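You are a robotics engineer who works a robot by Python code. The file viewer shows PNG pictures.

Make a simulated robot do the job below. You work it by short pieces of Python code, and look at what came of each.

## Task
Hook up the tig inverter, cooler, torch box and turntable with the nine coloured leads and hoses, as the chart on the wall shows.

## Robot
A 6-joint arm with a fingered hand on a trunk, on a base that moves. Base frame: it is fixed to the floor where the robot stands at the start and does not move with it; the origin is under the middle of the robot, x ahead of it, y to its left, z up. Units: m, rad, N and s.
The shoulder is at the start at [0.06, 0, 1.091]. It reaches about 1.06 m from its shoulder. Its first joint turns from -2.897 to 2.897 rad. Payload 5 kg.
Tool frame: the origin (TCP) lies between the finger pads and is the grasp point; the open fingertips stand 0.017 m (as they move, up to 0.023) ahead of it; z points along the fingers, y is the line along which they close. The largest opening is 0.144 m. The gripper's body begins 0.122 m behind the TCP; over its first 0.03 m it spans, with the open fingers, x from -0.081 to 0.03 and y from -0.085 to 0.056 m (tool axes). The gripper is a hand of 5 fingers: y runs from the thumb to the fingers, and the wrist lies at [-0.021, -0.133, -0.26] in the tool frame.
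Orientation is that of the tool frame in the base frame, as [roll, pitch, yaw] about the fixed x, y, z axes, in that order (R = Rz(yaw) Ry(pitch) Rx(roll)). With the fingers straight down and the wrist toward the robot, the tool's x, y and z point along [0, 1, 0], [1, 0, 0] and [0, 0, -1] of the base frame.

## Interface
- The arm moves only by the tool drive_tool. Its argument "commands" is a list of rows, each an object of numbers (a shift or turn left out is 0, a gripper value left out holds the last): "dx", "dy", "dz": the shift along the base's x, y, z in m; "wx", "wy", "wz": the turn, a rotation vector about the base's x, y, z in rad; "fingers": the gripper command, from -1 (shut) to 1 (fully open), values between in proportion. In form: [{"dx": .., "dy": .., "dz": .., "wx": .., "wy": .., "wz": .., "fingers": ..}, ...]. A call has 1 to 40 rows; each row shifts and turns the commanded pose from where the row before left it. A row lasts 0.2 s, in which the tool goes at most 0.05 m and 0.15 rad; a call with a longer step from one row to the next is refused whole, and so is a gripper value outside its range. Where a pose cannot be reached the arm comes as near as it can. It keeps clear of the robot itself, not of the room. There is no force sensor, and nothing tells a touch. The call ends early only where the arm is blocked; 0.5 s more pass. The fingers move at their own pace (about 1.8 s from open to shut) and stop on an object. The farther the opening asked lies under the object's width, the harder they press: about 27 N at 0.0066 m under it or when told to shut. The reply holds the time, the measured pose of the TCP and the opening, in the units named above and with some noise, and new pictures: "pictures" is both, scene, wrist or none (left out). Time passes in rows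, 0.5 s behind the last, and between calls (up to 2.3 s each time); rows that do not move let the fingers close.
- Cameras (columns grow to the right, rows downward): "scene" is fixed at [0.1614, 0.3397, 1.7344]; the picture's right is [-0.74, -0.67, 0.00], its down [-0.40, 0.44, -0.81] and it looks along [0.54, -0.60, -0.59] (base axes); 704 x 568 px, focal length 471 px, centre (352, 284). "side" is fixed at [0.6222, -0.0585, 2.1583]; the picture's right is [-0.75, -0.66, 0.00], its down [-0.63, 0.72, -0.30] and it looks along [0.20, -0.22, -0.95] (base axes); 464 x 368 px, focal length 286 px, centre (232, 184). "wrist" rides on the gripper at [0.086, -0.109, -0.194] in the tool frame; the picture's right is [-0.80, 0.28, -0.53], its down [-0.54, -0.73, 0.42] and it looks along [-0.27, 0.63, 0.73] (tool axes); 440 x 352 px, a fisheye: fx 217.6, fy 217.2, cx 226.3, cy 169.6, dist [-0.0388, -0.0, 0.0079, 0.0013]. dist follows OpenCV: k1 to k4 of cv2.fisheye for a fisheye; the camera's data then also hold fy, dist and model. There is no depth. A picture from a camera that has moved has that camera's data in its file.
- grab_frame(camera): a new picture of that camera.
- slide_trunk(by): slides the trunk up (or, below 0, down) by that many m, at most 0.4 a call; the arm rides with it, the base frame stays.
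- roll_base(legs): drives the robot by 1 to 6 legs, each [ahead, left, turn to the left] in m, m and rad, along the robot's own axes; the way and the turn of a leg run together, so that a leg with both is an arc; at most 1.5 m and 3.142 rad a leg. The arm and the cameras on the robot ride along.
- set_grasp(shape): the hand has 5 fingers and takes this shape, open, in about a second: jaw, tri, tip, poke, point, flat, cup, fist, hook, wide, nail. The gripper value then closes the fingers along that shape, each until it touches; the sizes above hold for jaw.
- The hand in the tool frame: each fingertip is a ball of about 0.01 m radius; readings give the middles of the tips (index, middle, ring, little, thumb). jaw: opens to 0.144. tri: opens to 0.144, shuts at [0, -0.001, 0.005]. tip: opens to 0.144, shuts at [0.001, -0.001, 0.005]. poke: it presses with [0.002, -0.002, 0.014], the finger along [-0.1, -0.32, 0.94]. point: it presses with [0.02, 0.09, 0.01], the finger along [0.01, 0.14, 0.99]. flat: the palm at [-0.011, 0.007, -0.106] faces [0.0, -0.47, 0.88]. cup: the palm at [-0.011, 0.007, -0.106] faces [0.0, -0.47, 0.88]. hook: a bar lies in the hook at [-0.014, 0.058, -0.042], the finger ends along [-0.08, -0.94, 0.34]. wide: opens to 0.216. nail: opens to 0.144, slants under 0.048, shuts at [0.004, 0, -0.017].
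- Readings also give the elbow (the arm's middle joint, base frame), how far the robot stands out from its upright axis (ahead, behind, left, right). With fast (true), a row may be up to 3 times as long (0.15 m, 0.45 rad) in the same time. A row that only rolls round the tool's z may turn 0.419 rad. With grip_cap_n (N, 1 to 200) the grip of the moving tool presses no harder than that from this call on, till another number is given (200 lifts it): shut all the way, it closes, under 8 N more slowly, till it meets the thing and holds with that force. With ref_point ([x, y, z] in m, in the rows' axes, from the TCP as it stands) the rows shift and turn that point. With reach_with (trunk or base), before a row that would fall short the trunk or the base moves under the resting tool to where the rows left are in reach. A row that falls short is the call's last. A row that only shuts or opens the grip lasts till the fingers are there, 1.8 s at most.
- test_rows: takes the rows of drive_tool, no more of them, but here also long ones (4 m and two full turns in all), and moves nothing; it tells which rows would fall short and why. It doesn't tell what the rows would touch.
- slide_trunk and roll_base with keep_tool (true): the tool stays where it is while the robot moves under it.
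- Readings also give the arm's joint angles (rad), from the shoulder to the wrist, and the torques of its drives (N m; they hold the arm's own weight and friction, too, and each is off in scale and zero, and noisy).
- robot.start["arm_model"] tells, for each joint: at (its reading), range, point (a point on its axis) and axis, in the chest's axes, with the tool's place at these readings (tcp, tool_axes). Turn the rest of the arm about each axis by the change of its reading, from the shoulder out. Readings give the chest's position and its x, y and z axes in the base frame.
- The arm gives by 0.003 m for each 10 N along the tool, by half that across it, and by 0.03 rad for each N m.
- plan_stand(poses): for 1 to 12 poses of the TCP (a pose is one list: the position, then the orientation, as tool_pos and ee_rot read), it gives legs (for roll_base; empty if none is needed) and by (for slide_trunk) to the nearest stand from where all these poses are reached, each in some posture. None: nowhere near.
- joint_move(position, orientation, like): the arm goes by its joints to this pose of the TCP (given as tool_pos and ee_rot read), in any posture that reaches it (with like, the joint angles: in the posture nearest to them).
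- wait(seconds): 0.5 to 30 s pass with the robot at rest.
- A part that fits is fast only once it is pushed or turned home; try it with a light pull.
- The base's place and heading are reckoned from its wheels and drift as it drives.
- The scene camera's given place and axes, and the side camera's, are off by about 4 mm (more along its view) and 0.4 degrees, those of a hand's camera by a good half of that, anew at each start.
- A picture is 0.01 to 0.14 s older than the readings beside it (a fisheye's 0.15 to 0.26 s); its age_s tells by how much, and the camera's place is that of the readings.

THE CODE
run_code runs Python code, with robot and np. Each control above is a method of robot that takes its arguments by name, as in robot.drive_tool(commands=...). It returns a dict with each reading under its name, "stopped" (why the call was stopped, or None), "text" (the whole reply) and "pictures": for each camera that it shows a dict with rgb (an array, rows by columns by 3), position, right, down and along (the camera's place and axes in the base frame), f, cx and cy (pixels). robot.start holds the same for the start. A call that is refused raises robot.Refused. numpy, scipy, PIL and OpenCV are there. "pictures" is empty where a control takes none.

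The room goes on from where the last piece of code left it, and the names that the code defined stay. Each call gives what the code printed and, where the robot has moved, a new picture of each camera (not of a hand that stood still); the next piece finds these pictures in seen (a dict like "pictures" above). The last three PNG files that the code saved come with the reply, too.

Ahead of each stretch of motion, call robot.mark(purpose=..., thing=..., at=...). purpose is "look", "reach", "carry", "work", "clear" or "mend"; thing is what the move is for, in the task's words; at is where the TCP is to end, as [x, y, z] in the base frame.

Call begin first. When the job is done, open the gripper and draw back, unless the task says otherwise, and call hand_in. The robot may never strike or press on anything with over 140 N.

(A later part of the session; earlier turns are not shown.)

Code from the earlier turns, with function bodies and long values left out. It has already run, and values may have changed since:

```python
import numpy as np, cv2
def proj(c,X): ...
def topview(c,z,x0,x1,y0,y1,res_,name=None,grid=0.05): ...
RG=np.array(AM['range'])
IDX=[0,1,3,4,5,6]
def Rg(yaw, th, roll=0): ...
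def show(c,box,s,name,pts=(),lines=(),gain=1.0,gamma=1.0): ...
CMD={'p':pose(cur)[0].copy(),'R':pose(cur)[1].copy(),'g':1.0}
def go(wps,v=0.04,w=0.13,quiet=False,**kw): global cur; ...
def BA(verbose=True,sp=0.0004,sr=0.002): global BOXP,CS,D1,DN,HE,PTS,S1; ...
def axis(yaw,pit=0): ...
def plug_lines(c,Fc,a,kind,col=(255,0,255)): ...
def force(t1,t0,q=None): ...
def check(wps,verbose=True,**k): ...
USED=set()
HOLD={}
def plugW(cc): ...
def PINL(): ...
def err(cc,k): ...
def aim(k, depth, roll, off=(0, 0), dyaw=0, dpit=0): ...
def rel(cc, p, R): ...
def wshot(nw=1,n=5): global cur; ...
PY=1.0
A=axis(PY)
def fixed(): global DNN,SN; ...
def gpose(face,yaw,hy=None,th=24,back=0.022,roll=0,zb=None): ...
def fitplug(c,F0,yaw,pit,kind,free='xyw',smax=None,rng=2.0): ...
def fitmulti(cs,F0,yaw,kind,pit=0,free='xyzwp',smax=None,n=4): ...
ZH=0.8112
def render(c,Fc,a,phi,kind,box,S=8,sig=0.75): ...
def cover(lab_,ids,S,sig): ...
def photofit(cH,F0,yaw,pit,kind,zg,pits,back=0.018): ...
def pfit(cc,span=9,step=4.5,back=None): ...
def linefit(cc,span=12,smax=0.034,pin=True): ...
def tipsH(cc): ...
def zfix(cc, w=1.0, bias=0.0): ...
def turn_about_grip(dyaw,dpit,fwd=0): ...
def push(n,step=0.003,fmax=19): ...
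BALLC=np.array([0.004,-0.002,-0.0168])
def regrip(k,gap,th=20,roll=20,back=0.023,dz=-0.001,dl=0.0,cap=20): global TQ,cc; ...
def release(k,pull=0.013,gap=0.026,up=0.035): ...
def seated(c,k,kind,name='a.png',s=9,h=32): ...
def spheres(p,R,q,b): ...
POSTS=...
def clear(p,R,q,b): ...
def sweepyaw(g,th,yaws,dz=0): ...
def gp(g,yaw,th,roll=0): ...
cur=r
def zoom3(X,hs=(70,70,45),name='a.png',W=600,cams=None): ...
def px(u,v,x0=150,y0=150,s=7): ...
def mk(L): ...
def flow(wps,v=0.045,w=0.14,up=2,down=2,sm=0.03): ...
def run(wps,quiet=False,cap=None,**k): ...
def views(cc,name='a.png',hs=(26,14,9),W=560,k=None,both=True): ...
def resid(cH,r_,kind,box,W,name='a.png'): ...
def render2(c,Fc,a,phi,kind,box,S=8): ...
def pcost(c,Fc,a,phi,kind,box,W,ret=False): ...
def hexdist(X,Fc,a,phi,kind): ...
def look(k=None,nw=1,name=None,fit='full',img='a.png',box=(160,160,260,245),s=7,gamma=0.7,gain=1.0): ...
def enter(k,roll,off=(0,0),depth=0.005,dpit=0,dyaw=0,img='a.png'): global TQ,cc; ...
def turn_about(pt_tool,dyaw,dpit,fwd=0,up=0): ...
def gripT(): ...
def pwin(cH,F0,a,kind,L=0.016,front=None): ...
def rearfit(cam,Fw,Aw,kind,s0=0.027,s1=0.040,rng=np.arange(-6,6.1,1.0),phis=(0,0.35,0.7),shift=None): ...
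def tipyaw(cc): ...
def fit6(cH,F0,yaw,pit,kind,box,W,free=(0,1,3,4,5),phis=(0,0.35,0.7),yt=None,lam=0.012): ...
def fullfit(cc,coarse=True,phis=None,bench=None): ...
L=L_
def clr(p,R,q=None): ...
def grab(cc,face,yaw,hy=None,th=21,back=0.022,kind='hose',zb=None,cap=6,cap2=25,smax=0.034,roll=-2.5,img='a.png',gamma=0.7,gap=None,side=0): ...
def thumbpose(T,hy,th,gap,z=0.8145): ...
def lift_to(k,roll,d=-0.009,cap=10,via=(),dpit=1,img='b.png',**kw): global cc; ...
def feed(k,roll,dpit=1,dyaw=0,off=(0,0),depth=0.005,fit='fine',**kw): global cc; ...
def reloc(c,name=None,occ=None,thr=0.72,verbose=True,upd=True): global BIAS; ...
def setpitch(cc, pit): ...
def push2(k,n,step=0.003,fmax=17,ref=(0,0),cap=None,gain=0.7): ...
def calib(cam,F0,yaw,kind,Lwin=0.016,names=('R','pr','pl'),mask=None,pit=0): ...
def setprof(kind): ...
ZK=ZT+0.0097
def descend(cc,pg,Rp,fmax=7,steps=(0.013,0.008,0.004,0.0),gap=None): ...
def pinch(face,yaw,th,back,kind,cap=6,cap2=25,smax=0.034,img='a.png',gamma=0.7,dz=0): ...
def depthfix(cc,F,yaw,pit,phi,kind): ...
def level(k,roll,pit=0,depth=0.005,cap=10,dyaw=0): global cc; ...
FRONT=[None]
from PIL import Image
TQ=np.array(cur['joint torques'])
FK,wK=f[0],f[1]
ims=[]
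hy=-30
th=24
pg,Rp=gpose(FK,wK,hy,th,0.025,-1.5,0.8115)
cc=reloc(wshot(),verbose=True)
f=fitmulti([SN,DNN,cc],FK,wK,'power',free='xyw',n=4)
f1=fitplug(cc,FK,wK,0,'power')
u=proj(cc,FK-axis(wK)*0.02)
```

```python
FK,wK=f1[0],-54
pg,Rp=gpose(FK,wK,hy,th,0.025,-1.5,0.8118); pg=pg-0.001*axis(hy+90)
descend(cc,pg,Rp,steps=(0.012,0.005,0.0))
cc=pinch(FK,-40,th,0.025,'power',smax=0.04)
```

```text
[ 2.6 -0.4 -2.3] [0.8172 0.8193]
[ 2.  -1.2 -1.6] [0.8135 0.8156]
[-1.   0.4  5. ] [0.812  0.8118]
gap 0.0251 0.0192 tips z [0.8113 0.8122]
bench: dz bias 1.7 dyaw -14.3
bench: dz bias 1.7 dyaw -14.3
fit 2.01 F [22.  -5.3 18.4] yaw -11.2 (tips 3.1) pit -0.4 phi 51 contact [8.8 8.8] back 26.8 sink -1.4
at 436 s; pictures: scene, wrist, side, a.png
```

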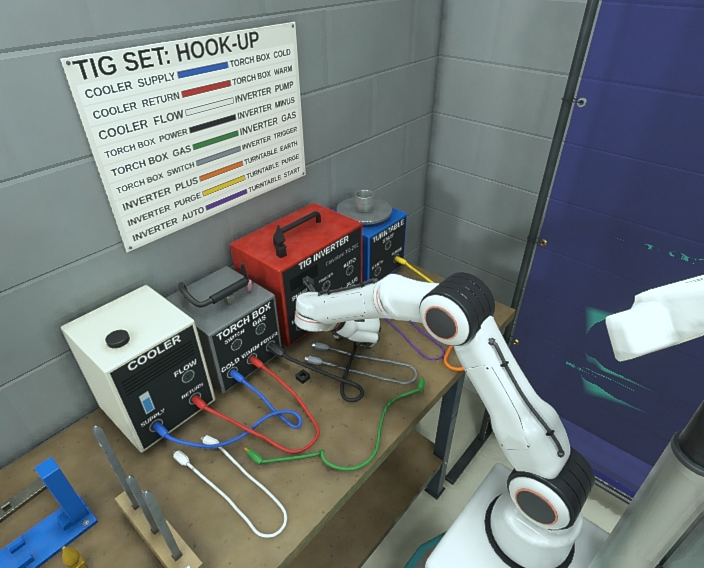

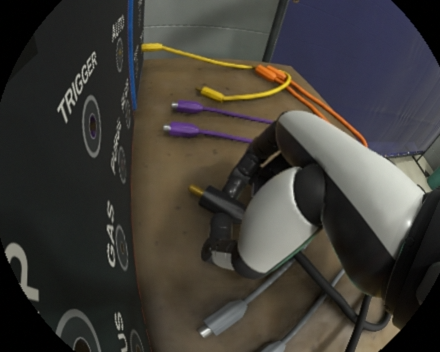

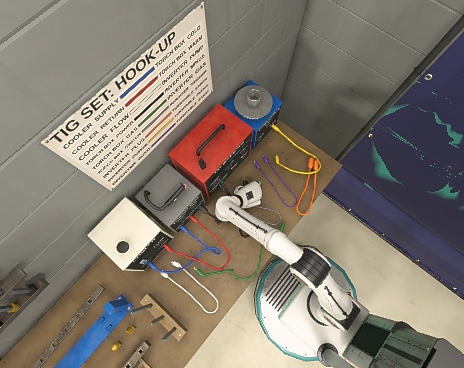

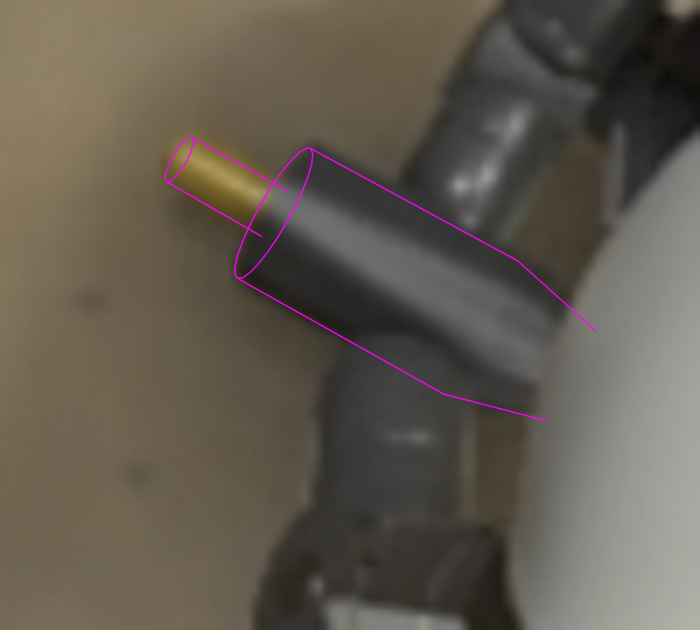

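```python
k='MINUS'; roll=0
HOLD['dyaw']=-8
print([ (r_,)+clr(*aim(k,PINL()+0.005,r_))[2:] for r_ in (-5,0,5,10)])
lift_to(k,roll,d=-0.012,cap=12,via=[gp([0.855,-0.375,0.85],-20,24,0)+(None,0.03)],dpit=0,zo=-0.002,thing='second plug of the black lead',fit='full')
```

```text
[(-5, 'knuckle-inv', 23), (0, 'knuckle-inv', 23), (5, 'knuckle-inv', 23), (10, 'knuckle-inv', 23)]
rings 7 corr [0.4 0.5 0.1] gap 0.0175 fit 2.26 F [22.  -2.1 28.4] yaw -6.8 (tips 1.1) pit 22.1 phi 34 contact [9.3 9.4] back 27.9 sink -1.6
MINUS tip depth -14.7 left 1.6 up 13.4 mm | yaw 4.5 pit 22.3 | face gap 30.3
at 438 s; pictures: scene, wrist, side, b.png
```

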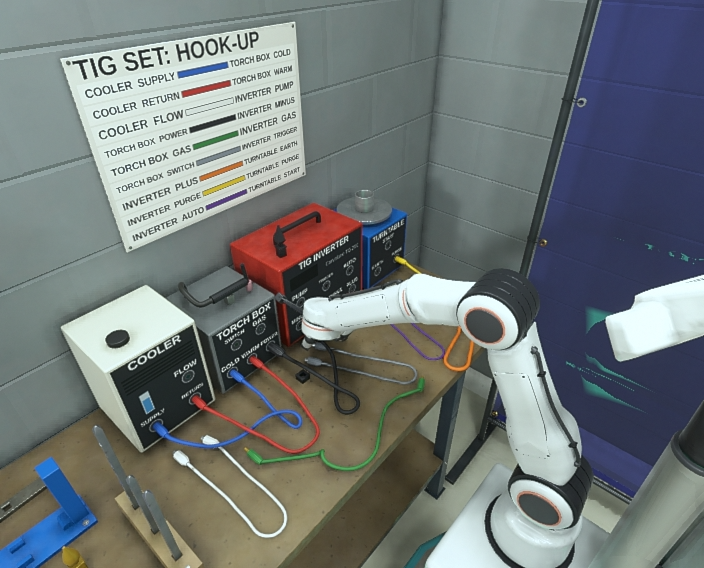

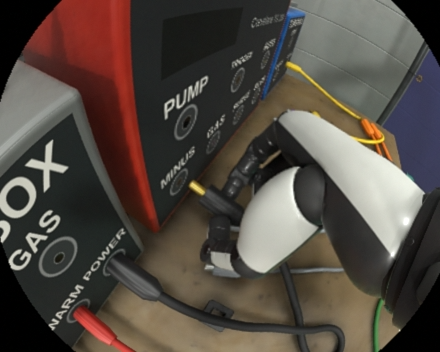

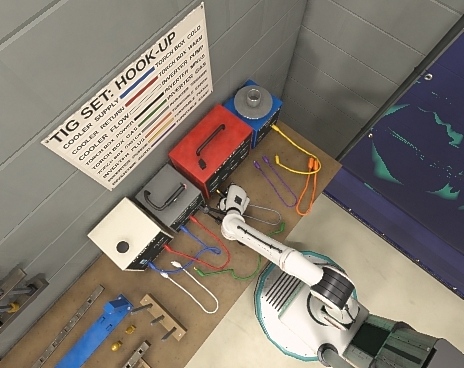

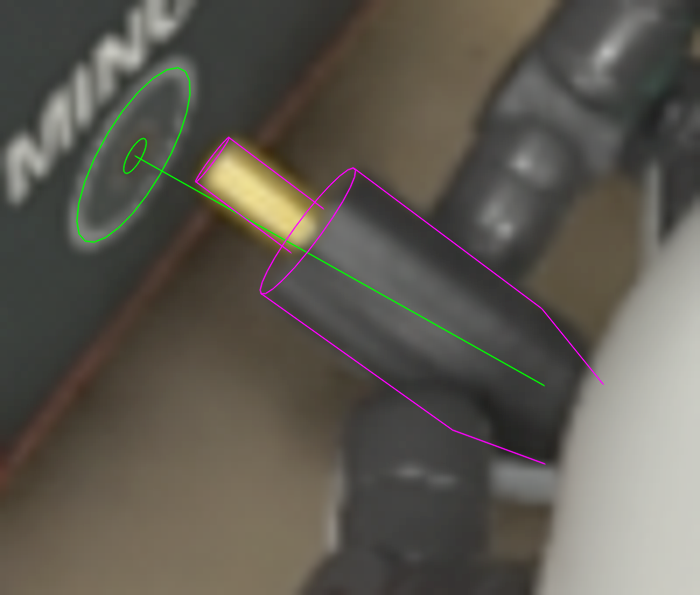

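```python
fixed(); views(cc,k=k)
for dp in (0,6,10,14): print(dp,[ (r_,)+clr(*aim(k,0.005,r_,dpit=dp))[2:] for r_ in (-5,0,5)])
```

```text
0 [(-5, 'cam-torchcap', 6), (0, 'cam-torchcap', 0), (5, 'cam-torchcap', 3)]
6 [(-5, 'cam-torch', 14), (0, 'knuckle-inv', 19), (5, 'knuckle-inv', 18)]
10 [(-5, 'cam-torch', 15), (0, 'knuckle-inv', 25), (5, 'knuckle-inv', 24)]
14 [(-5, 'cam-torch', 18), (0, 'cam-torch', 28), (5, 'knuckle-inv', 29)]
at 438 s; pictures: a.png
```

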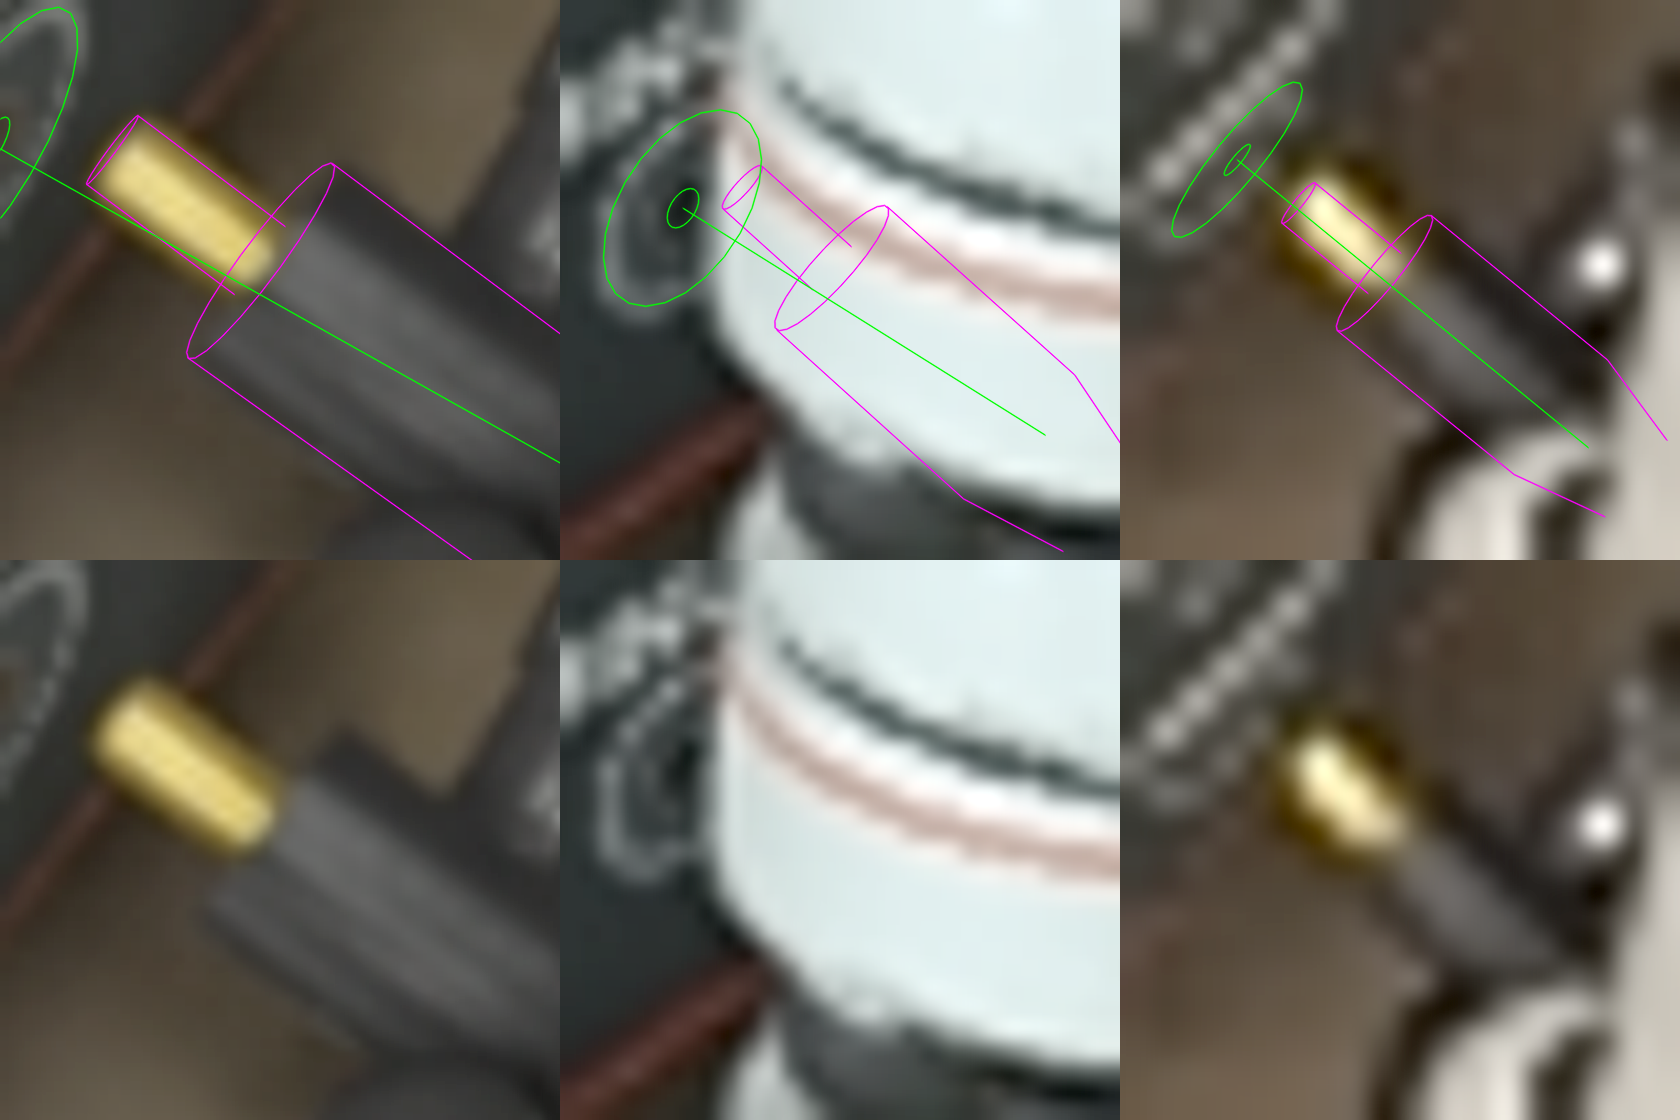

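```python
go([rel(cc,*aim(k,-0.006,roll,dpit=10))+(None,0.008)],w=0.08,quiet=True)
cc=look(k,fit='fine',img='b.png'); fixed(); views(cc,k=k,both=False)
```

```text
rings 2 corr [ 0.5 -0.2 -0.3] gap 0.0179 fit 1.65 F [21.3 -2.5 30.5] yaw -7.0 (tips 1.4) pit 26.0 phi 33 contact [10.  10.1] back 27.6 sink -1.4
MINUS tip depth -7.7 left -0.2 up 3.7 mm | yaw -0.3 pit 14.3 | face gap 24.1
at 440 s; pictures: scene, wrist, side, b.png, a.png
```

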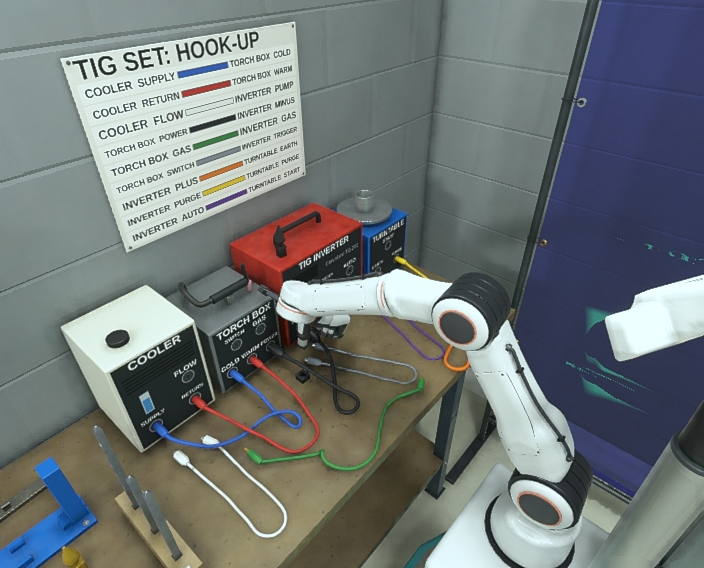

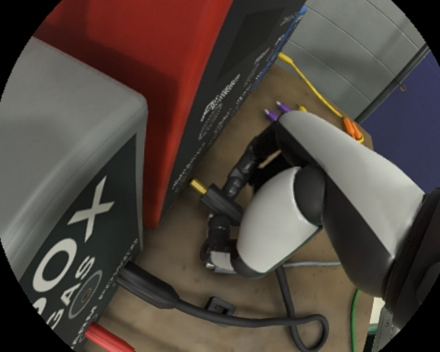

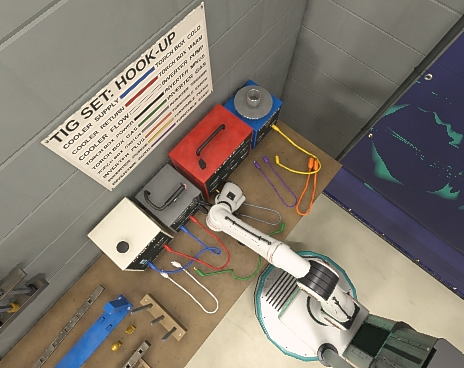

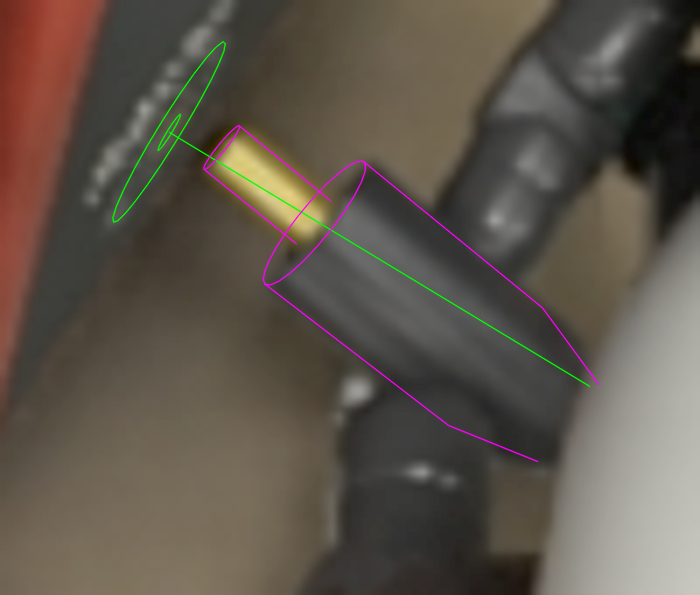

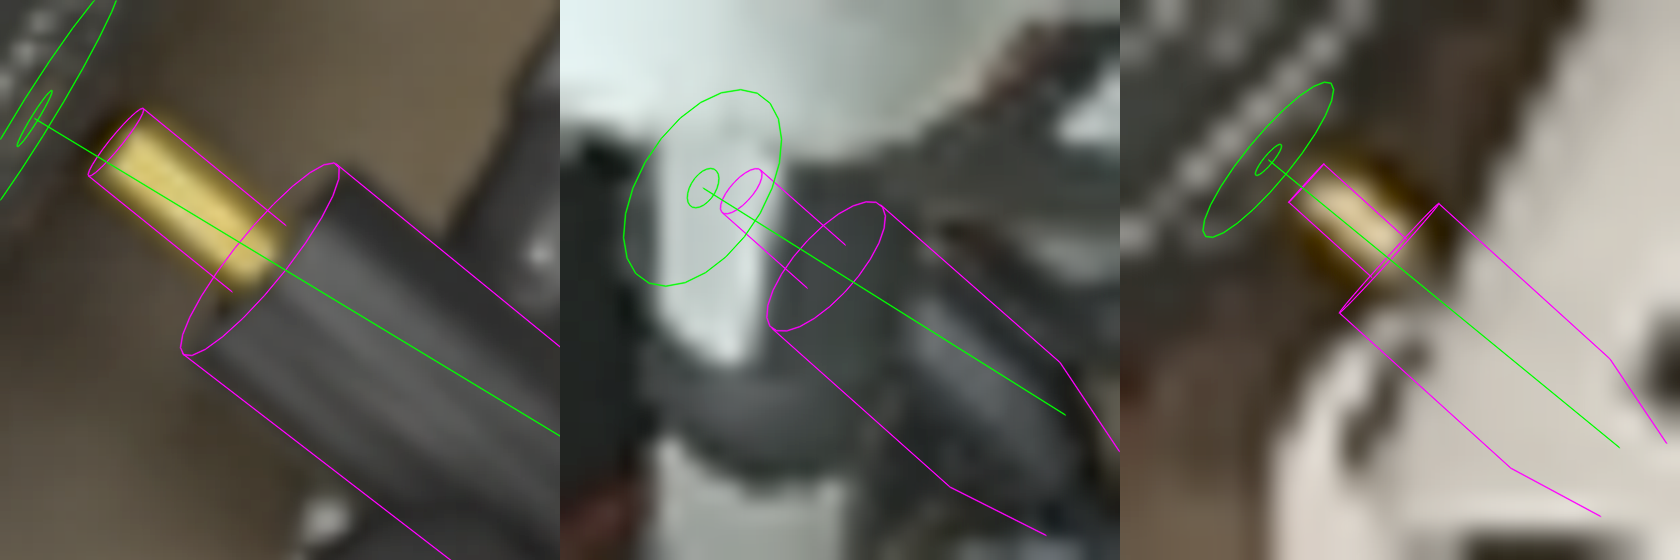

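```python
go([rel(cc,*aim(k,-0.003,roll,off=(0,-0.0005),dpit=14))+(None,0.005)],quiet=True)
cc=look(k,fit='fine',img='b.png')
e=err(cc,k)
if abs(e[1])<1.5 and abs(e[2])<2.5:
    enter(k,roll,off=(0,-0.0003),depth=0.0045,dpit=HOLD['pit']-12); fixed(); views(cc,'c.png',k=k,both=False)
```

```text
rings 2 corr [ 0.4 -0.4 -0. ] gap 0.0183 fit 2.01 F [20.5 -2.6 31. ] yaw -8.1 (tips 0.6) pit 26.5 phi 34 contact [9.7 9.8] back 27.3 sink -1.5
MINUS tip depth -3.1 left -0.5 up 1.4 mm | yaw -1.2 pit 14.4 | face gap 19.4
MINUS tip depth -3.1 left -0.5 up 1.4 mm | yaw -1.2 pit 14.4 | face gap 19.4
force [-1.1  0.7 -1.1]
rings 1 corr [0.2 0.3 0. ] gap 0.0177 MINUS tip depth 4.4 left 0.6 up -0.9 mm | yaw 0.1 pit 14.7 | face gap 12.0
force [ 0.  -0.  -0.9]
at 443 s; pictures: scene, wrist, side, b.png, a.png, c.png
```

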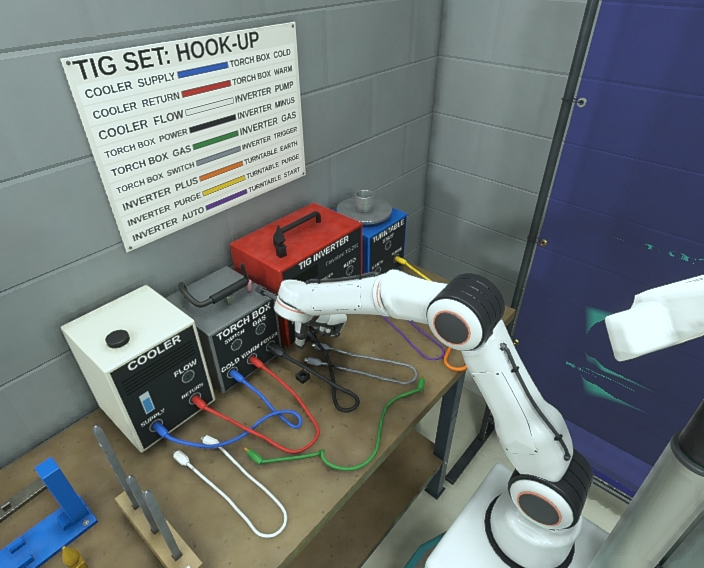

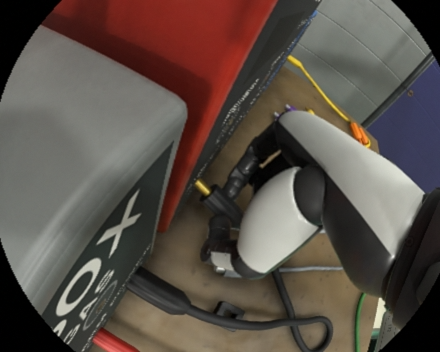

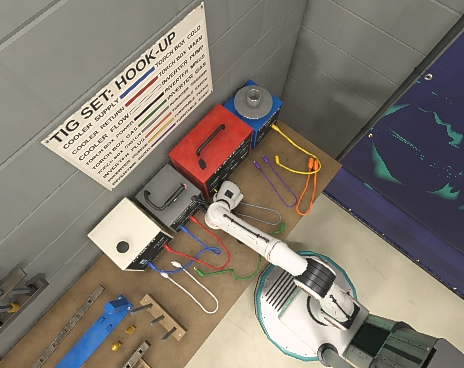

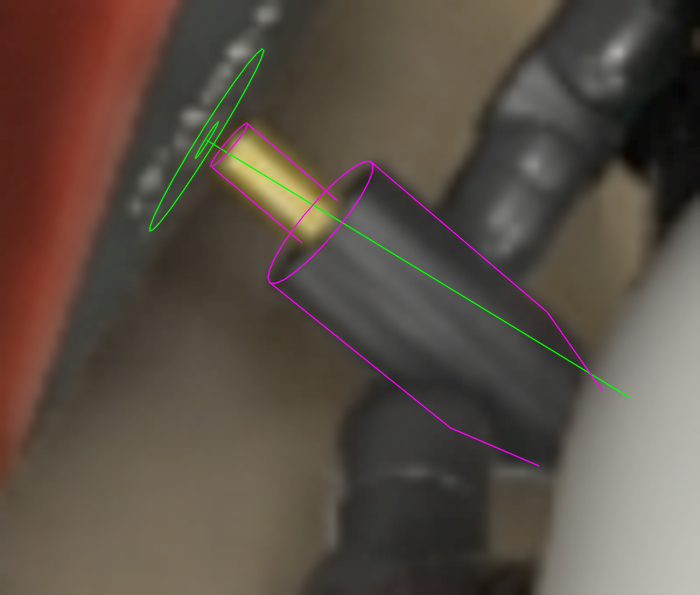

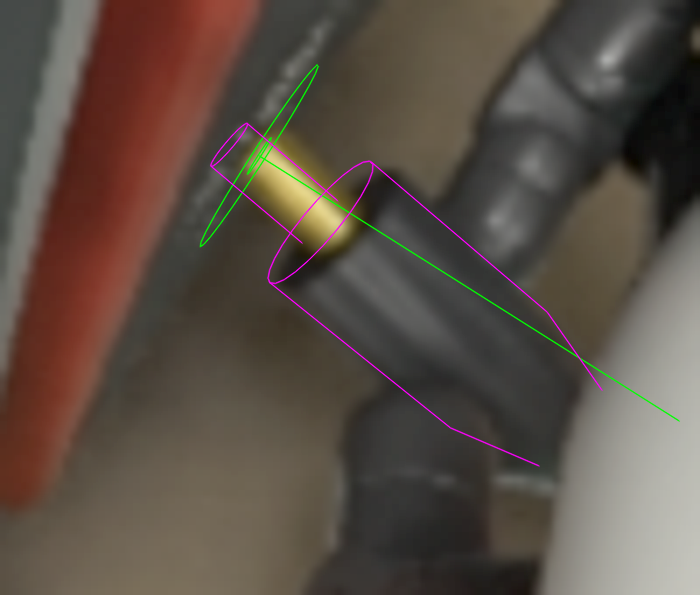

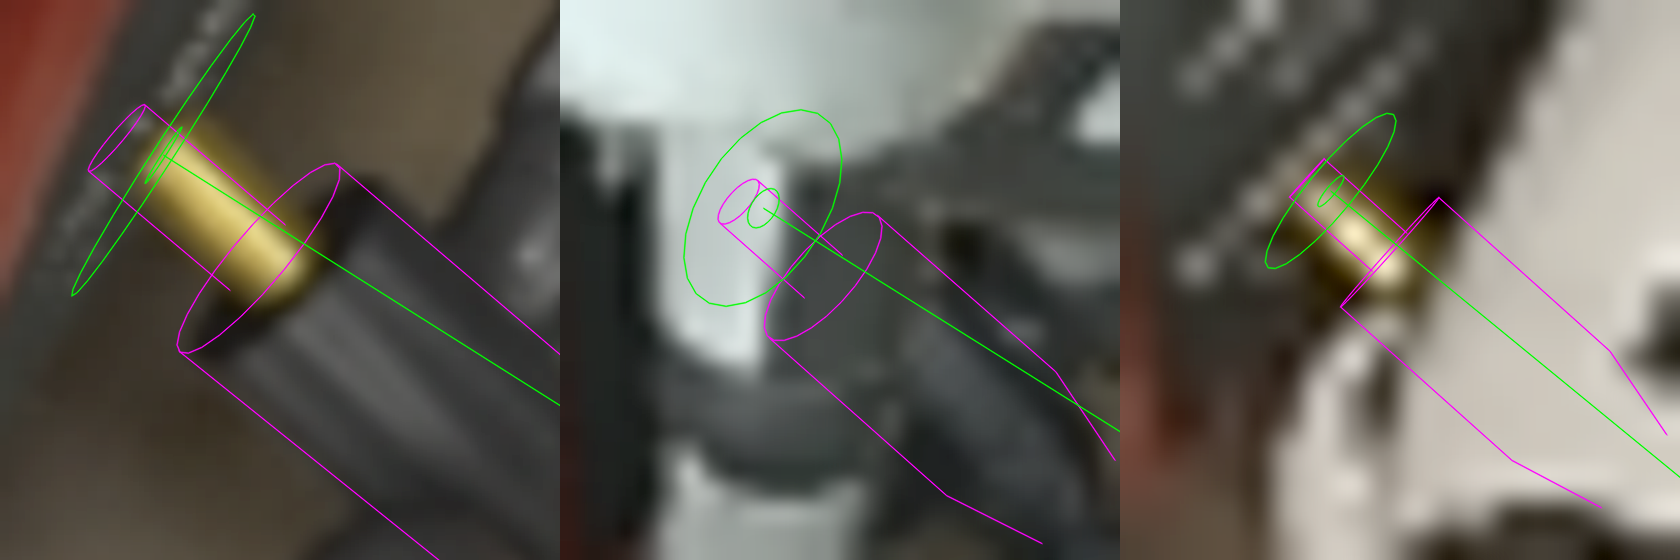

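```python
H0=dict(HOLD)
cc=look(k,nw=0,fit='full',img='b.png'); views(cc,k=k,both=False)
```

```text
rings 1 corr [0.2 0.3 0. ] gap 0.0177 fit 2.31 F [17.8 -1.7 32.1] yaw -8.5 (tips -0.2) pit 33.1 phi 36 contact [9.  9.1] back 25.9 sink -0.6
MINUS tip depth 1.3 left 1.0 up 2.6 mm | yaw -0.2 pit 21.2 | face gap 14.4
at 443 s; pictures: b.png, a.png
```

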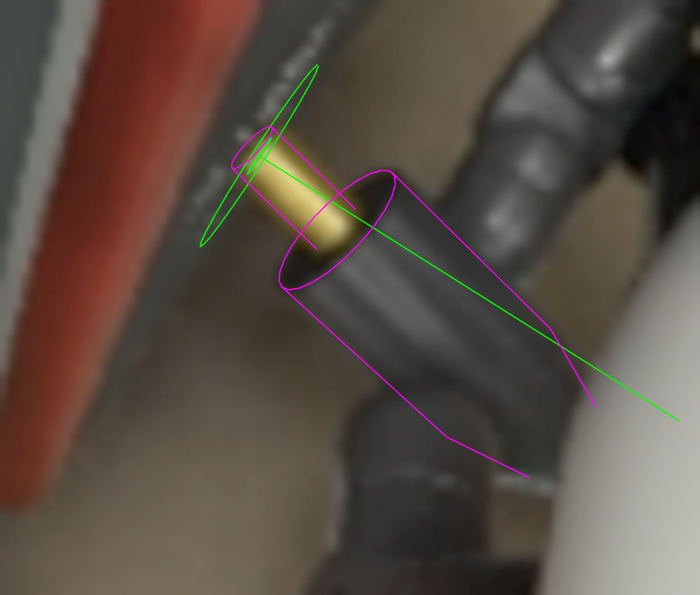

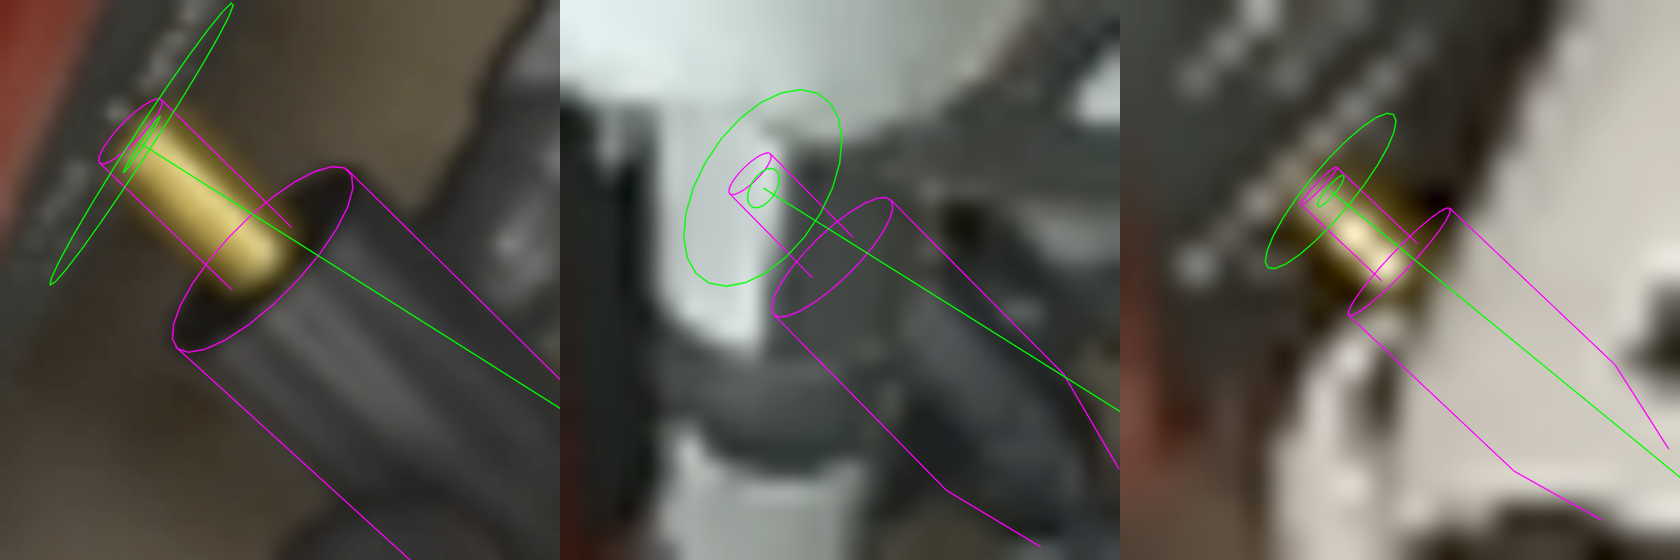

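```python
Fw,Aw=plugW(cc); g=Fw-Aw*HOLD['back']; print(g-PTS[k])
dz=PTS[k][2]-g[2]-0.003
go([(CMD['p']+[0,0,dz]+L*(-0.0007),None,None,0.003)],quiet=True); print(force(cur['joint torques'],TQ))
a_=axis(HOLD['yaw'],HOLD['pit']); gH=HOLD['F']-a_*HOLD['back']; HOLD.update(pit=18,yaw=-6,F=gH+axis(-6,18)*HOLD['back'])
FRONT[0]=0.009
cc=look(k,fit='full',img='b.png'); fixed(); views(cc,k=k,both=False)
```

```text
[-0.0386  0.0005 -0.0129]
[-1.2  0.6 -2.7]
rings 1 corr [-0.3 -0.1 -0.1] gap 0.0171 fit 1.30 F [19.3 -1.  26.4] yaw -6.0 (tips 1.8) pit 17.8 phi 35 contact [9.1 9.1] back 25.0 sink -1.6
MINUS tip depth 3.8 left 1.8 up 2.8 mm | yaw 2.2 pit 5.8 | face gap 13.0
at 445 s; pictures: scene, wrist, side, b.png, a.png
```

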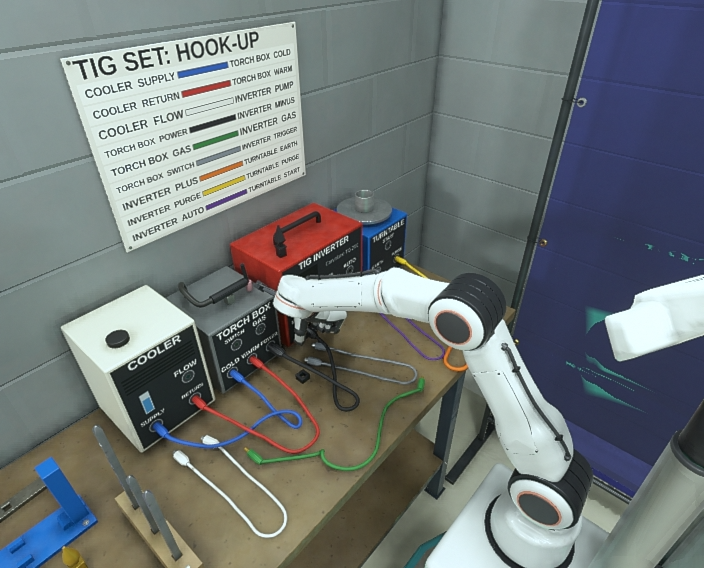

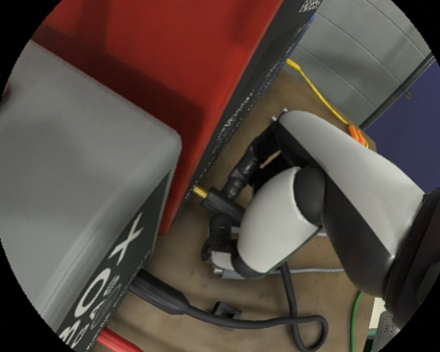

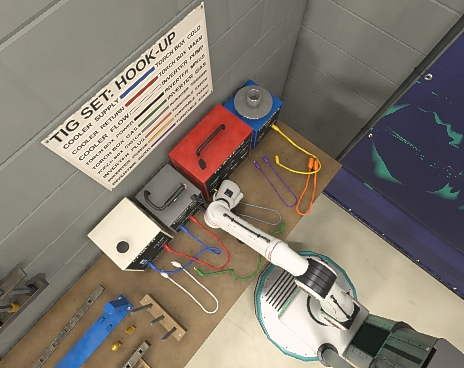

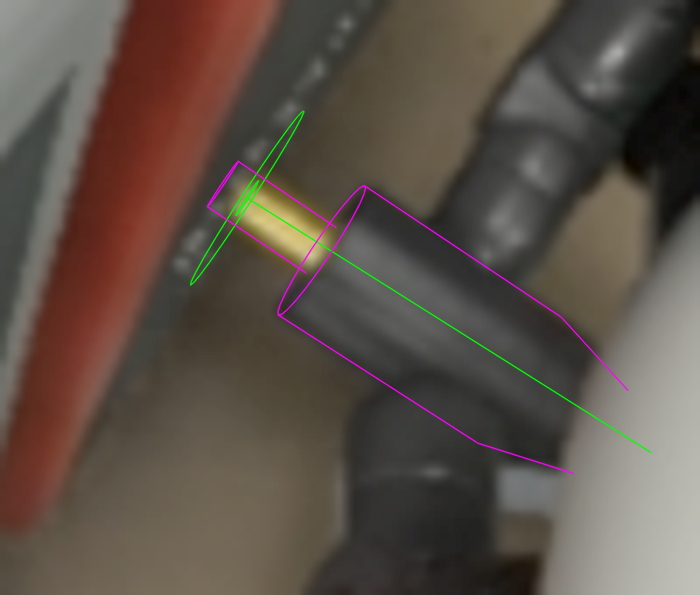

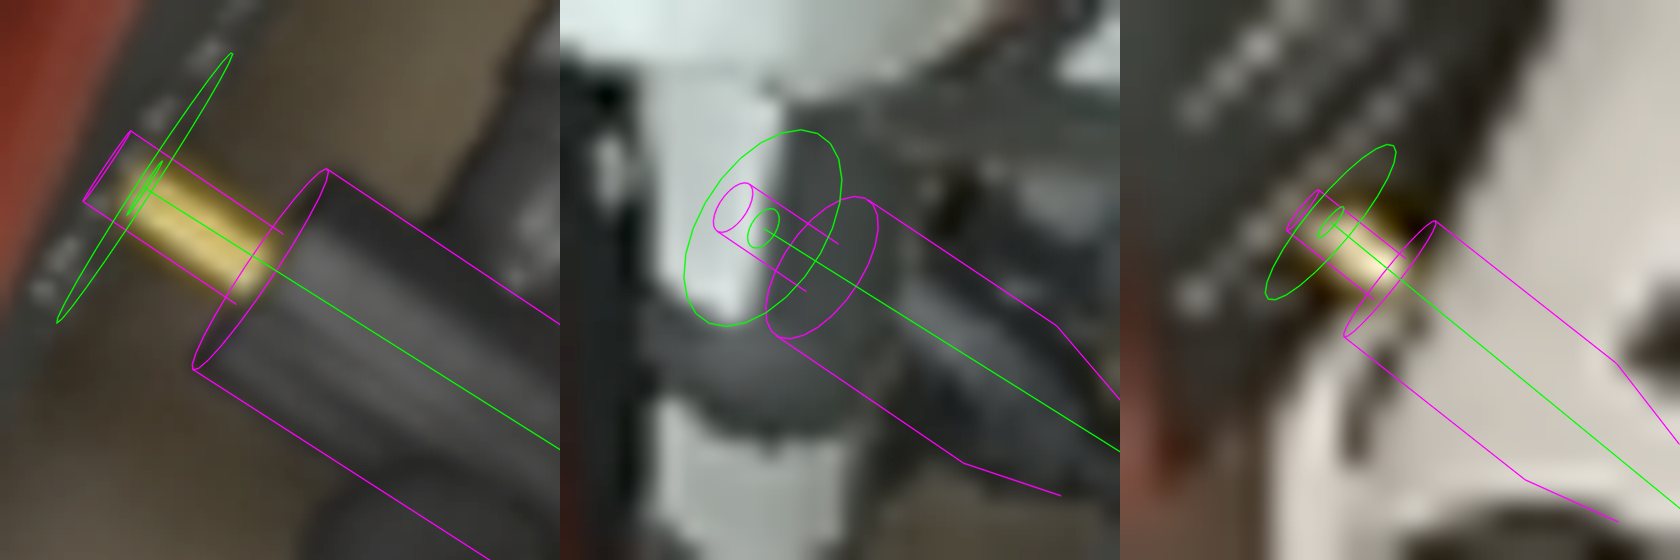

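```python
level(k,roll,pit=8,depth=0.006,cap=12,dyaw=-5)
cc=look(k,fit='fine',img='b.png'); print(force(cc['tq'],TQ))
print(check([(CMD['p']+A*0.018,None,None)]))
```

```text
rings 0 corr [ 0.3 -0.2 -0. ] gap 0.017 fit 1.90 F [19.1 -0.8 21.5] yaw -5.1 (tips 2.1) pit 11.1 phi 37 contact [8.6 8.7] back 23.6 sink 0.1
MINUS tip depth 3.5 left -1.0 up -1.1 mm | yaw -1.7 pit 2.7 | face gap 13.4
[-3.7  0.8 -1.6]
rows 1 ikerr 0.0000 jump 0.07 marg 1.08 qend [-0.09  0.54  1.49 -1.11  1.2   1.76] clear {'knuckle-inv': 14, 'thumb-inv': 21, 'cam-torchcap': 22, 'thumb-torch': 27}
True
at 446 s; pictures: scene, wrist, side, b.png
```

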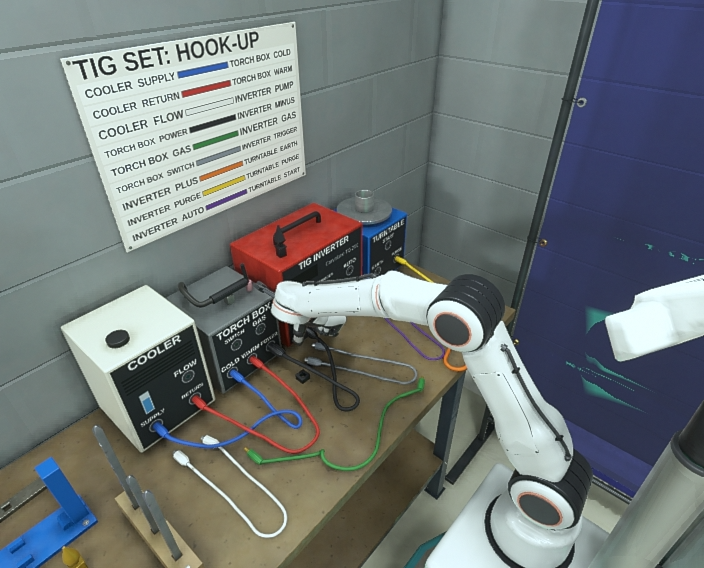

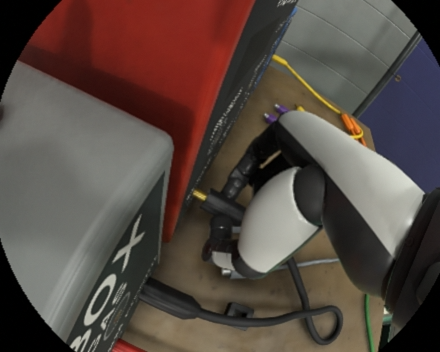

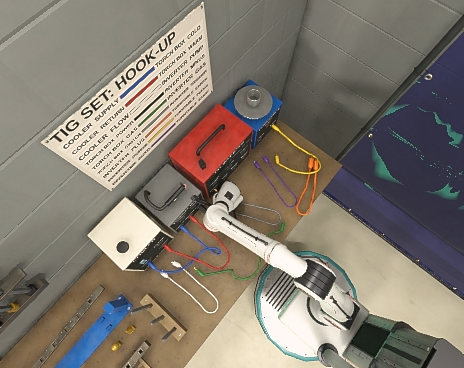

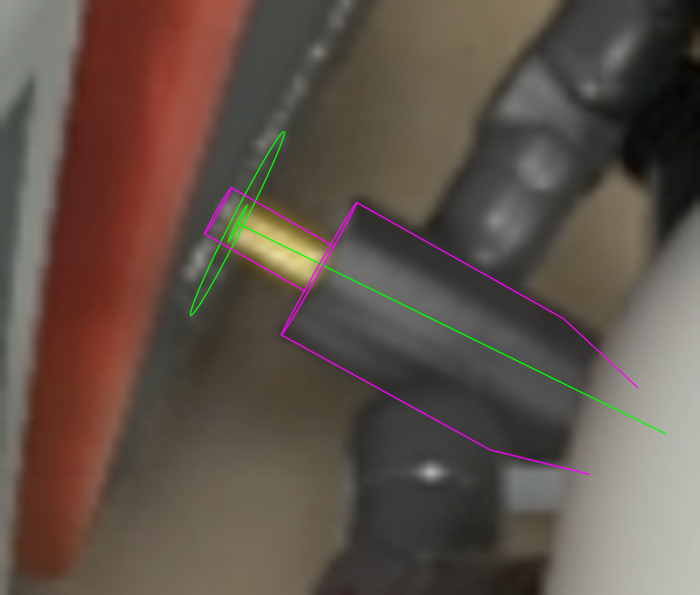

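```python
go([(CMD['p']+[0,0,0.002],None,None)],quiet=True)
push2(k,3,step=0.0025,cap=27,fmax=12)
cc=look(k,fit=None); print(force(cc['tq'],TQ))
```

```text
[-6.2 -0.1 -3.2] off [-0.2 -0.4] face gap 11.7 gap 0.0167
[-4.8 -0.1 -4. ] off [-0.3 -1.4] face gap 7.9 gap 0.0162
[-5.9  0.4 -4.9] off [ 0.6 -0.8] face gap 6.0 gap 0.0162
rings 0 corr [ 0.3 -0.2 -0. ] gap 0.0162 MINUS tip depth 10.8 left -1.8 up 1.7 mm | yaw -2.0 pit 2.6 | face gap 6.1
[-5.1 -0.  -5. ]
at 449 s; pictures: scene, wrist, side, a.png
```

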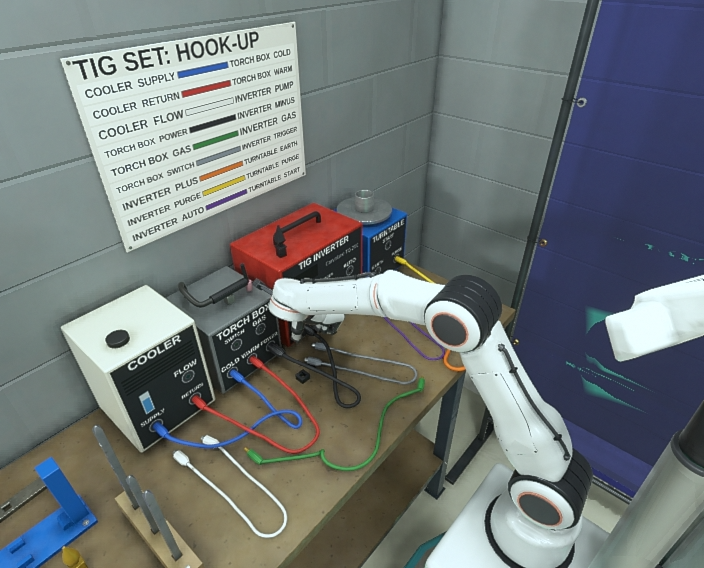

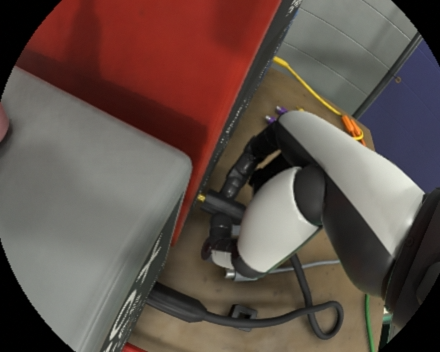

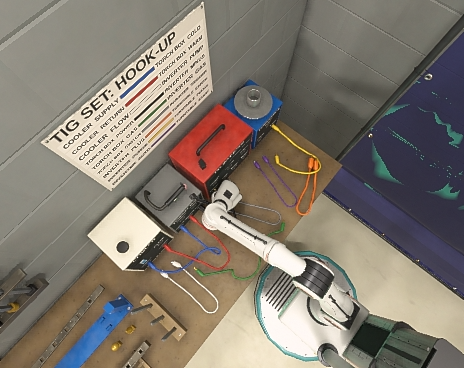

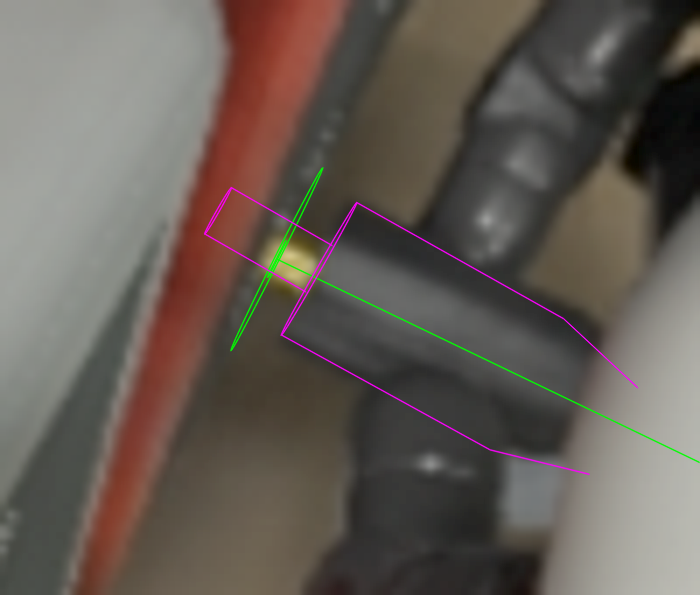

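```python
push2(k,5,step=0.003,fmax=19,ref=(0,-0.001))
cc=look(k,fit=None); print(force(cc['tq'],TQ))
```

```text
[-10.8  -1.3  -4.1] off [-0.8  0.8] face gap 5.0 gap 0.0162
[-13.3  -2.4  -2.4] off [-1.   0.7] face gap 3.1 gap 0.0164
[-14.5  -3.2  -1.4] off [-0.5 -0.4] face gap -1.9 gap 0.0161
[-16.2  -0.8  -2.4] off [0.2 0.4] face gap -2.6 gap 0.016
[-21.5  -3.6   0.4] off [-0.7 -0.2] face gap -3.6 gap 0.0161
rings 0 corr [ 0.3 -0.2 -0. ] gap 0.0161 MINUS tip depth 20.2 left -1.5 up 1.7 mm | yaw -2.5 pit 3.0 | face gap -3.3
[-19.3  -3.3  -1.3]
at 452 s; pictures: scene, wrist, side, a.png
```

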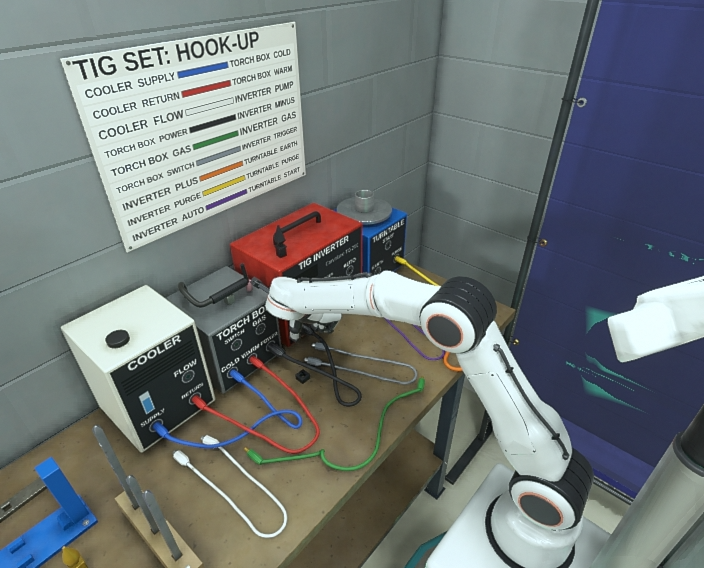

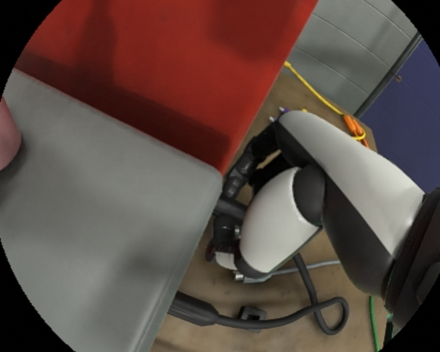

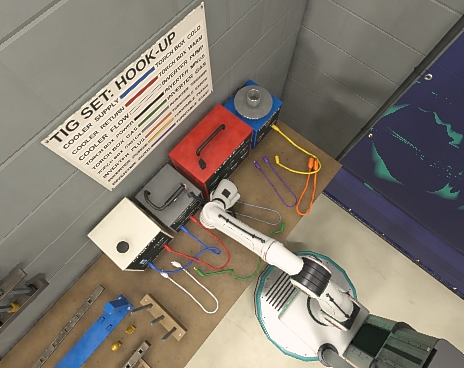

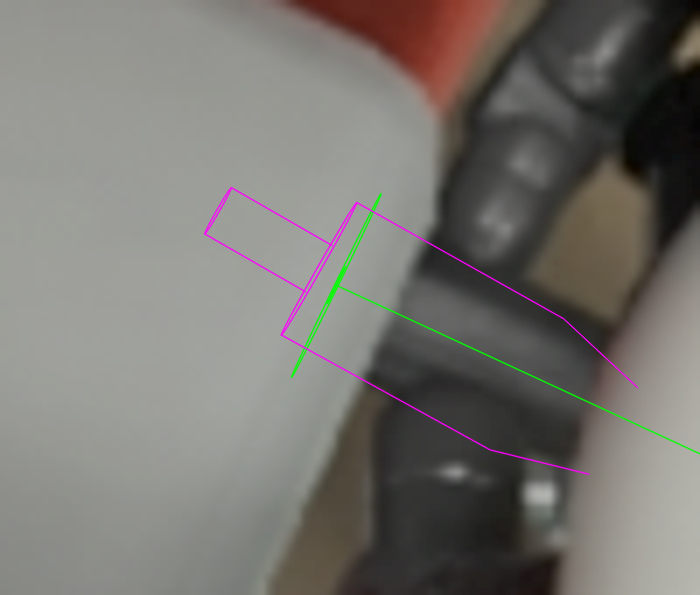

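```python
x0=cur['tool_pos'][0]
go([(CMD['p']-A*0.014,None,None,0.0045)],quiet=True); print('pull',force(cur['joint torques'],TQ),'moved %.1f'%((cur['tool_pos'][0]-x0)*1e3))
cc=look(k,fit=None,img=None); fixed(); FRONT[0]=None
f=fitmulti([SN,DNN],[0.597,-0.395,ZH],-62,'hose',free='xyw',n=6); print(f); FN,wN=f[0],f[1]
ims=[]
for cam,h in zip((SN,DNN),(25,16)):
    u=proj(cam,FN-axis(wN)*0.015); ims.append(show(cam,(u[0]-h,u[1]-h,u[0]+h,u[1]+h),560/(2*h)+0.1,None,lines=plug_lines(cam,FN,axis(wN),'hose'),gamma=0.75)[:560,:560])
Image.fromarray(np.hstack(ims)).save('a.png')
q0=np.array(cur['joint angles'])
for th_ in (20,24,28): 
    q,e,km,d=clr(*gpose(FN,wN,None,th_,0.022,-2.5,0.8105)); print(th_,q[IDX].round(2),e,km,d)
print(RG[IDX])
```

```text
pull [ 9.8 -1.5 -2.7] moved -3.6
rings 0 corr [ 0.3 -0.2 -0. ] gap 0.0151 MINUS tip depth 16.9 left 0.1 up 1.9 mm | yaw -1.6 pit 2.6 | face gap -0.0
(array([ 0.5978, -0.3935,  0.8112]), np.float64(-63.76198295961146), 0.0, np.float64(4.245463423581422))
20 [-0.04  0.25  2.1  -1.04  1.67  2.6 ] 1.0196596834298932e-07 cam-inv 217
24 [-0.07  0.25  2.12 -1.08  1.66  2.69] 4.830517741694001e-11 cam-inv 223
28 [-0.1   0.26  2.14 -1.12  1.65  2.77] 1.3888565686473051e-08 cam-inv 229
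[[-2.8623  2.8623]
 [-1.4661  2.0595]
 [ 0.0349  2.5656]
 [-2.8623  2.8623]
 [-2.8623  2.8623]
 [-3.002   3.002 ]]
at 454 s; pictures: scene, wrist, side, a.png
```

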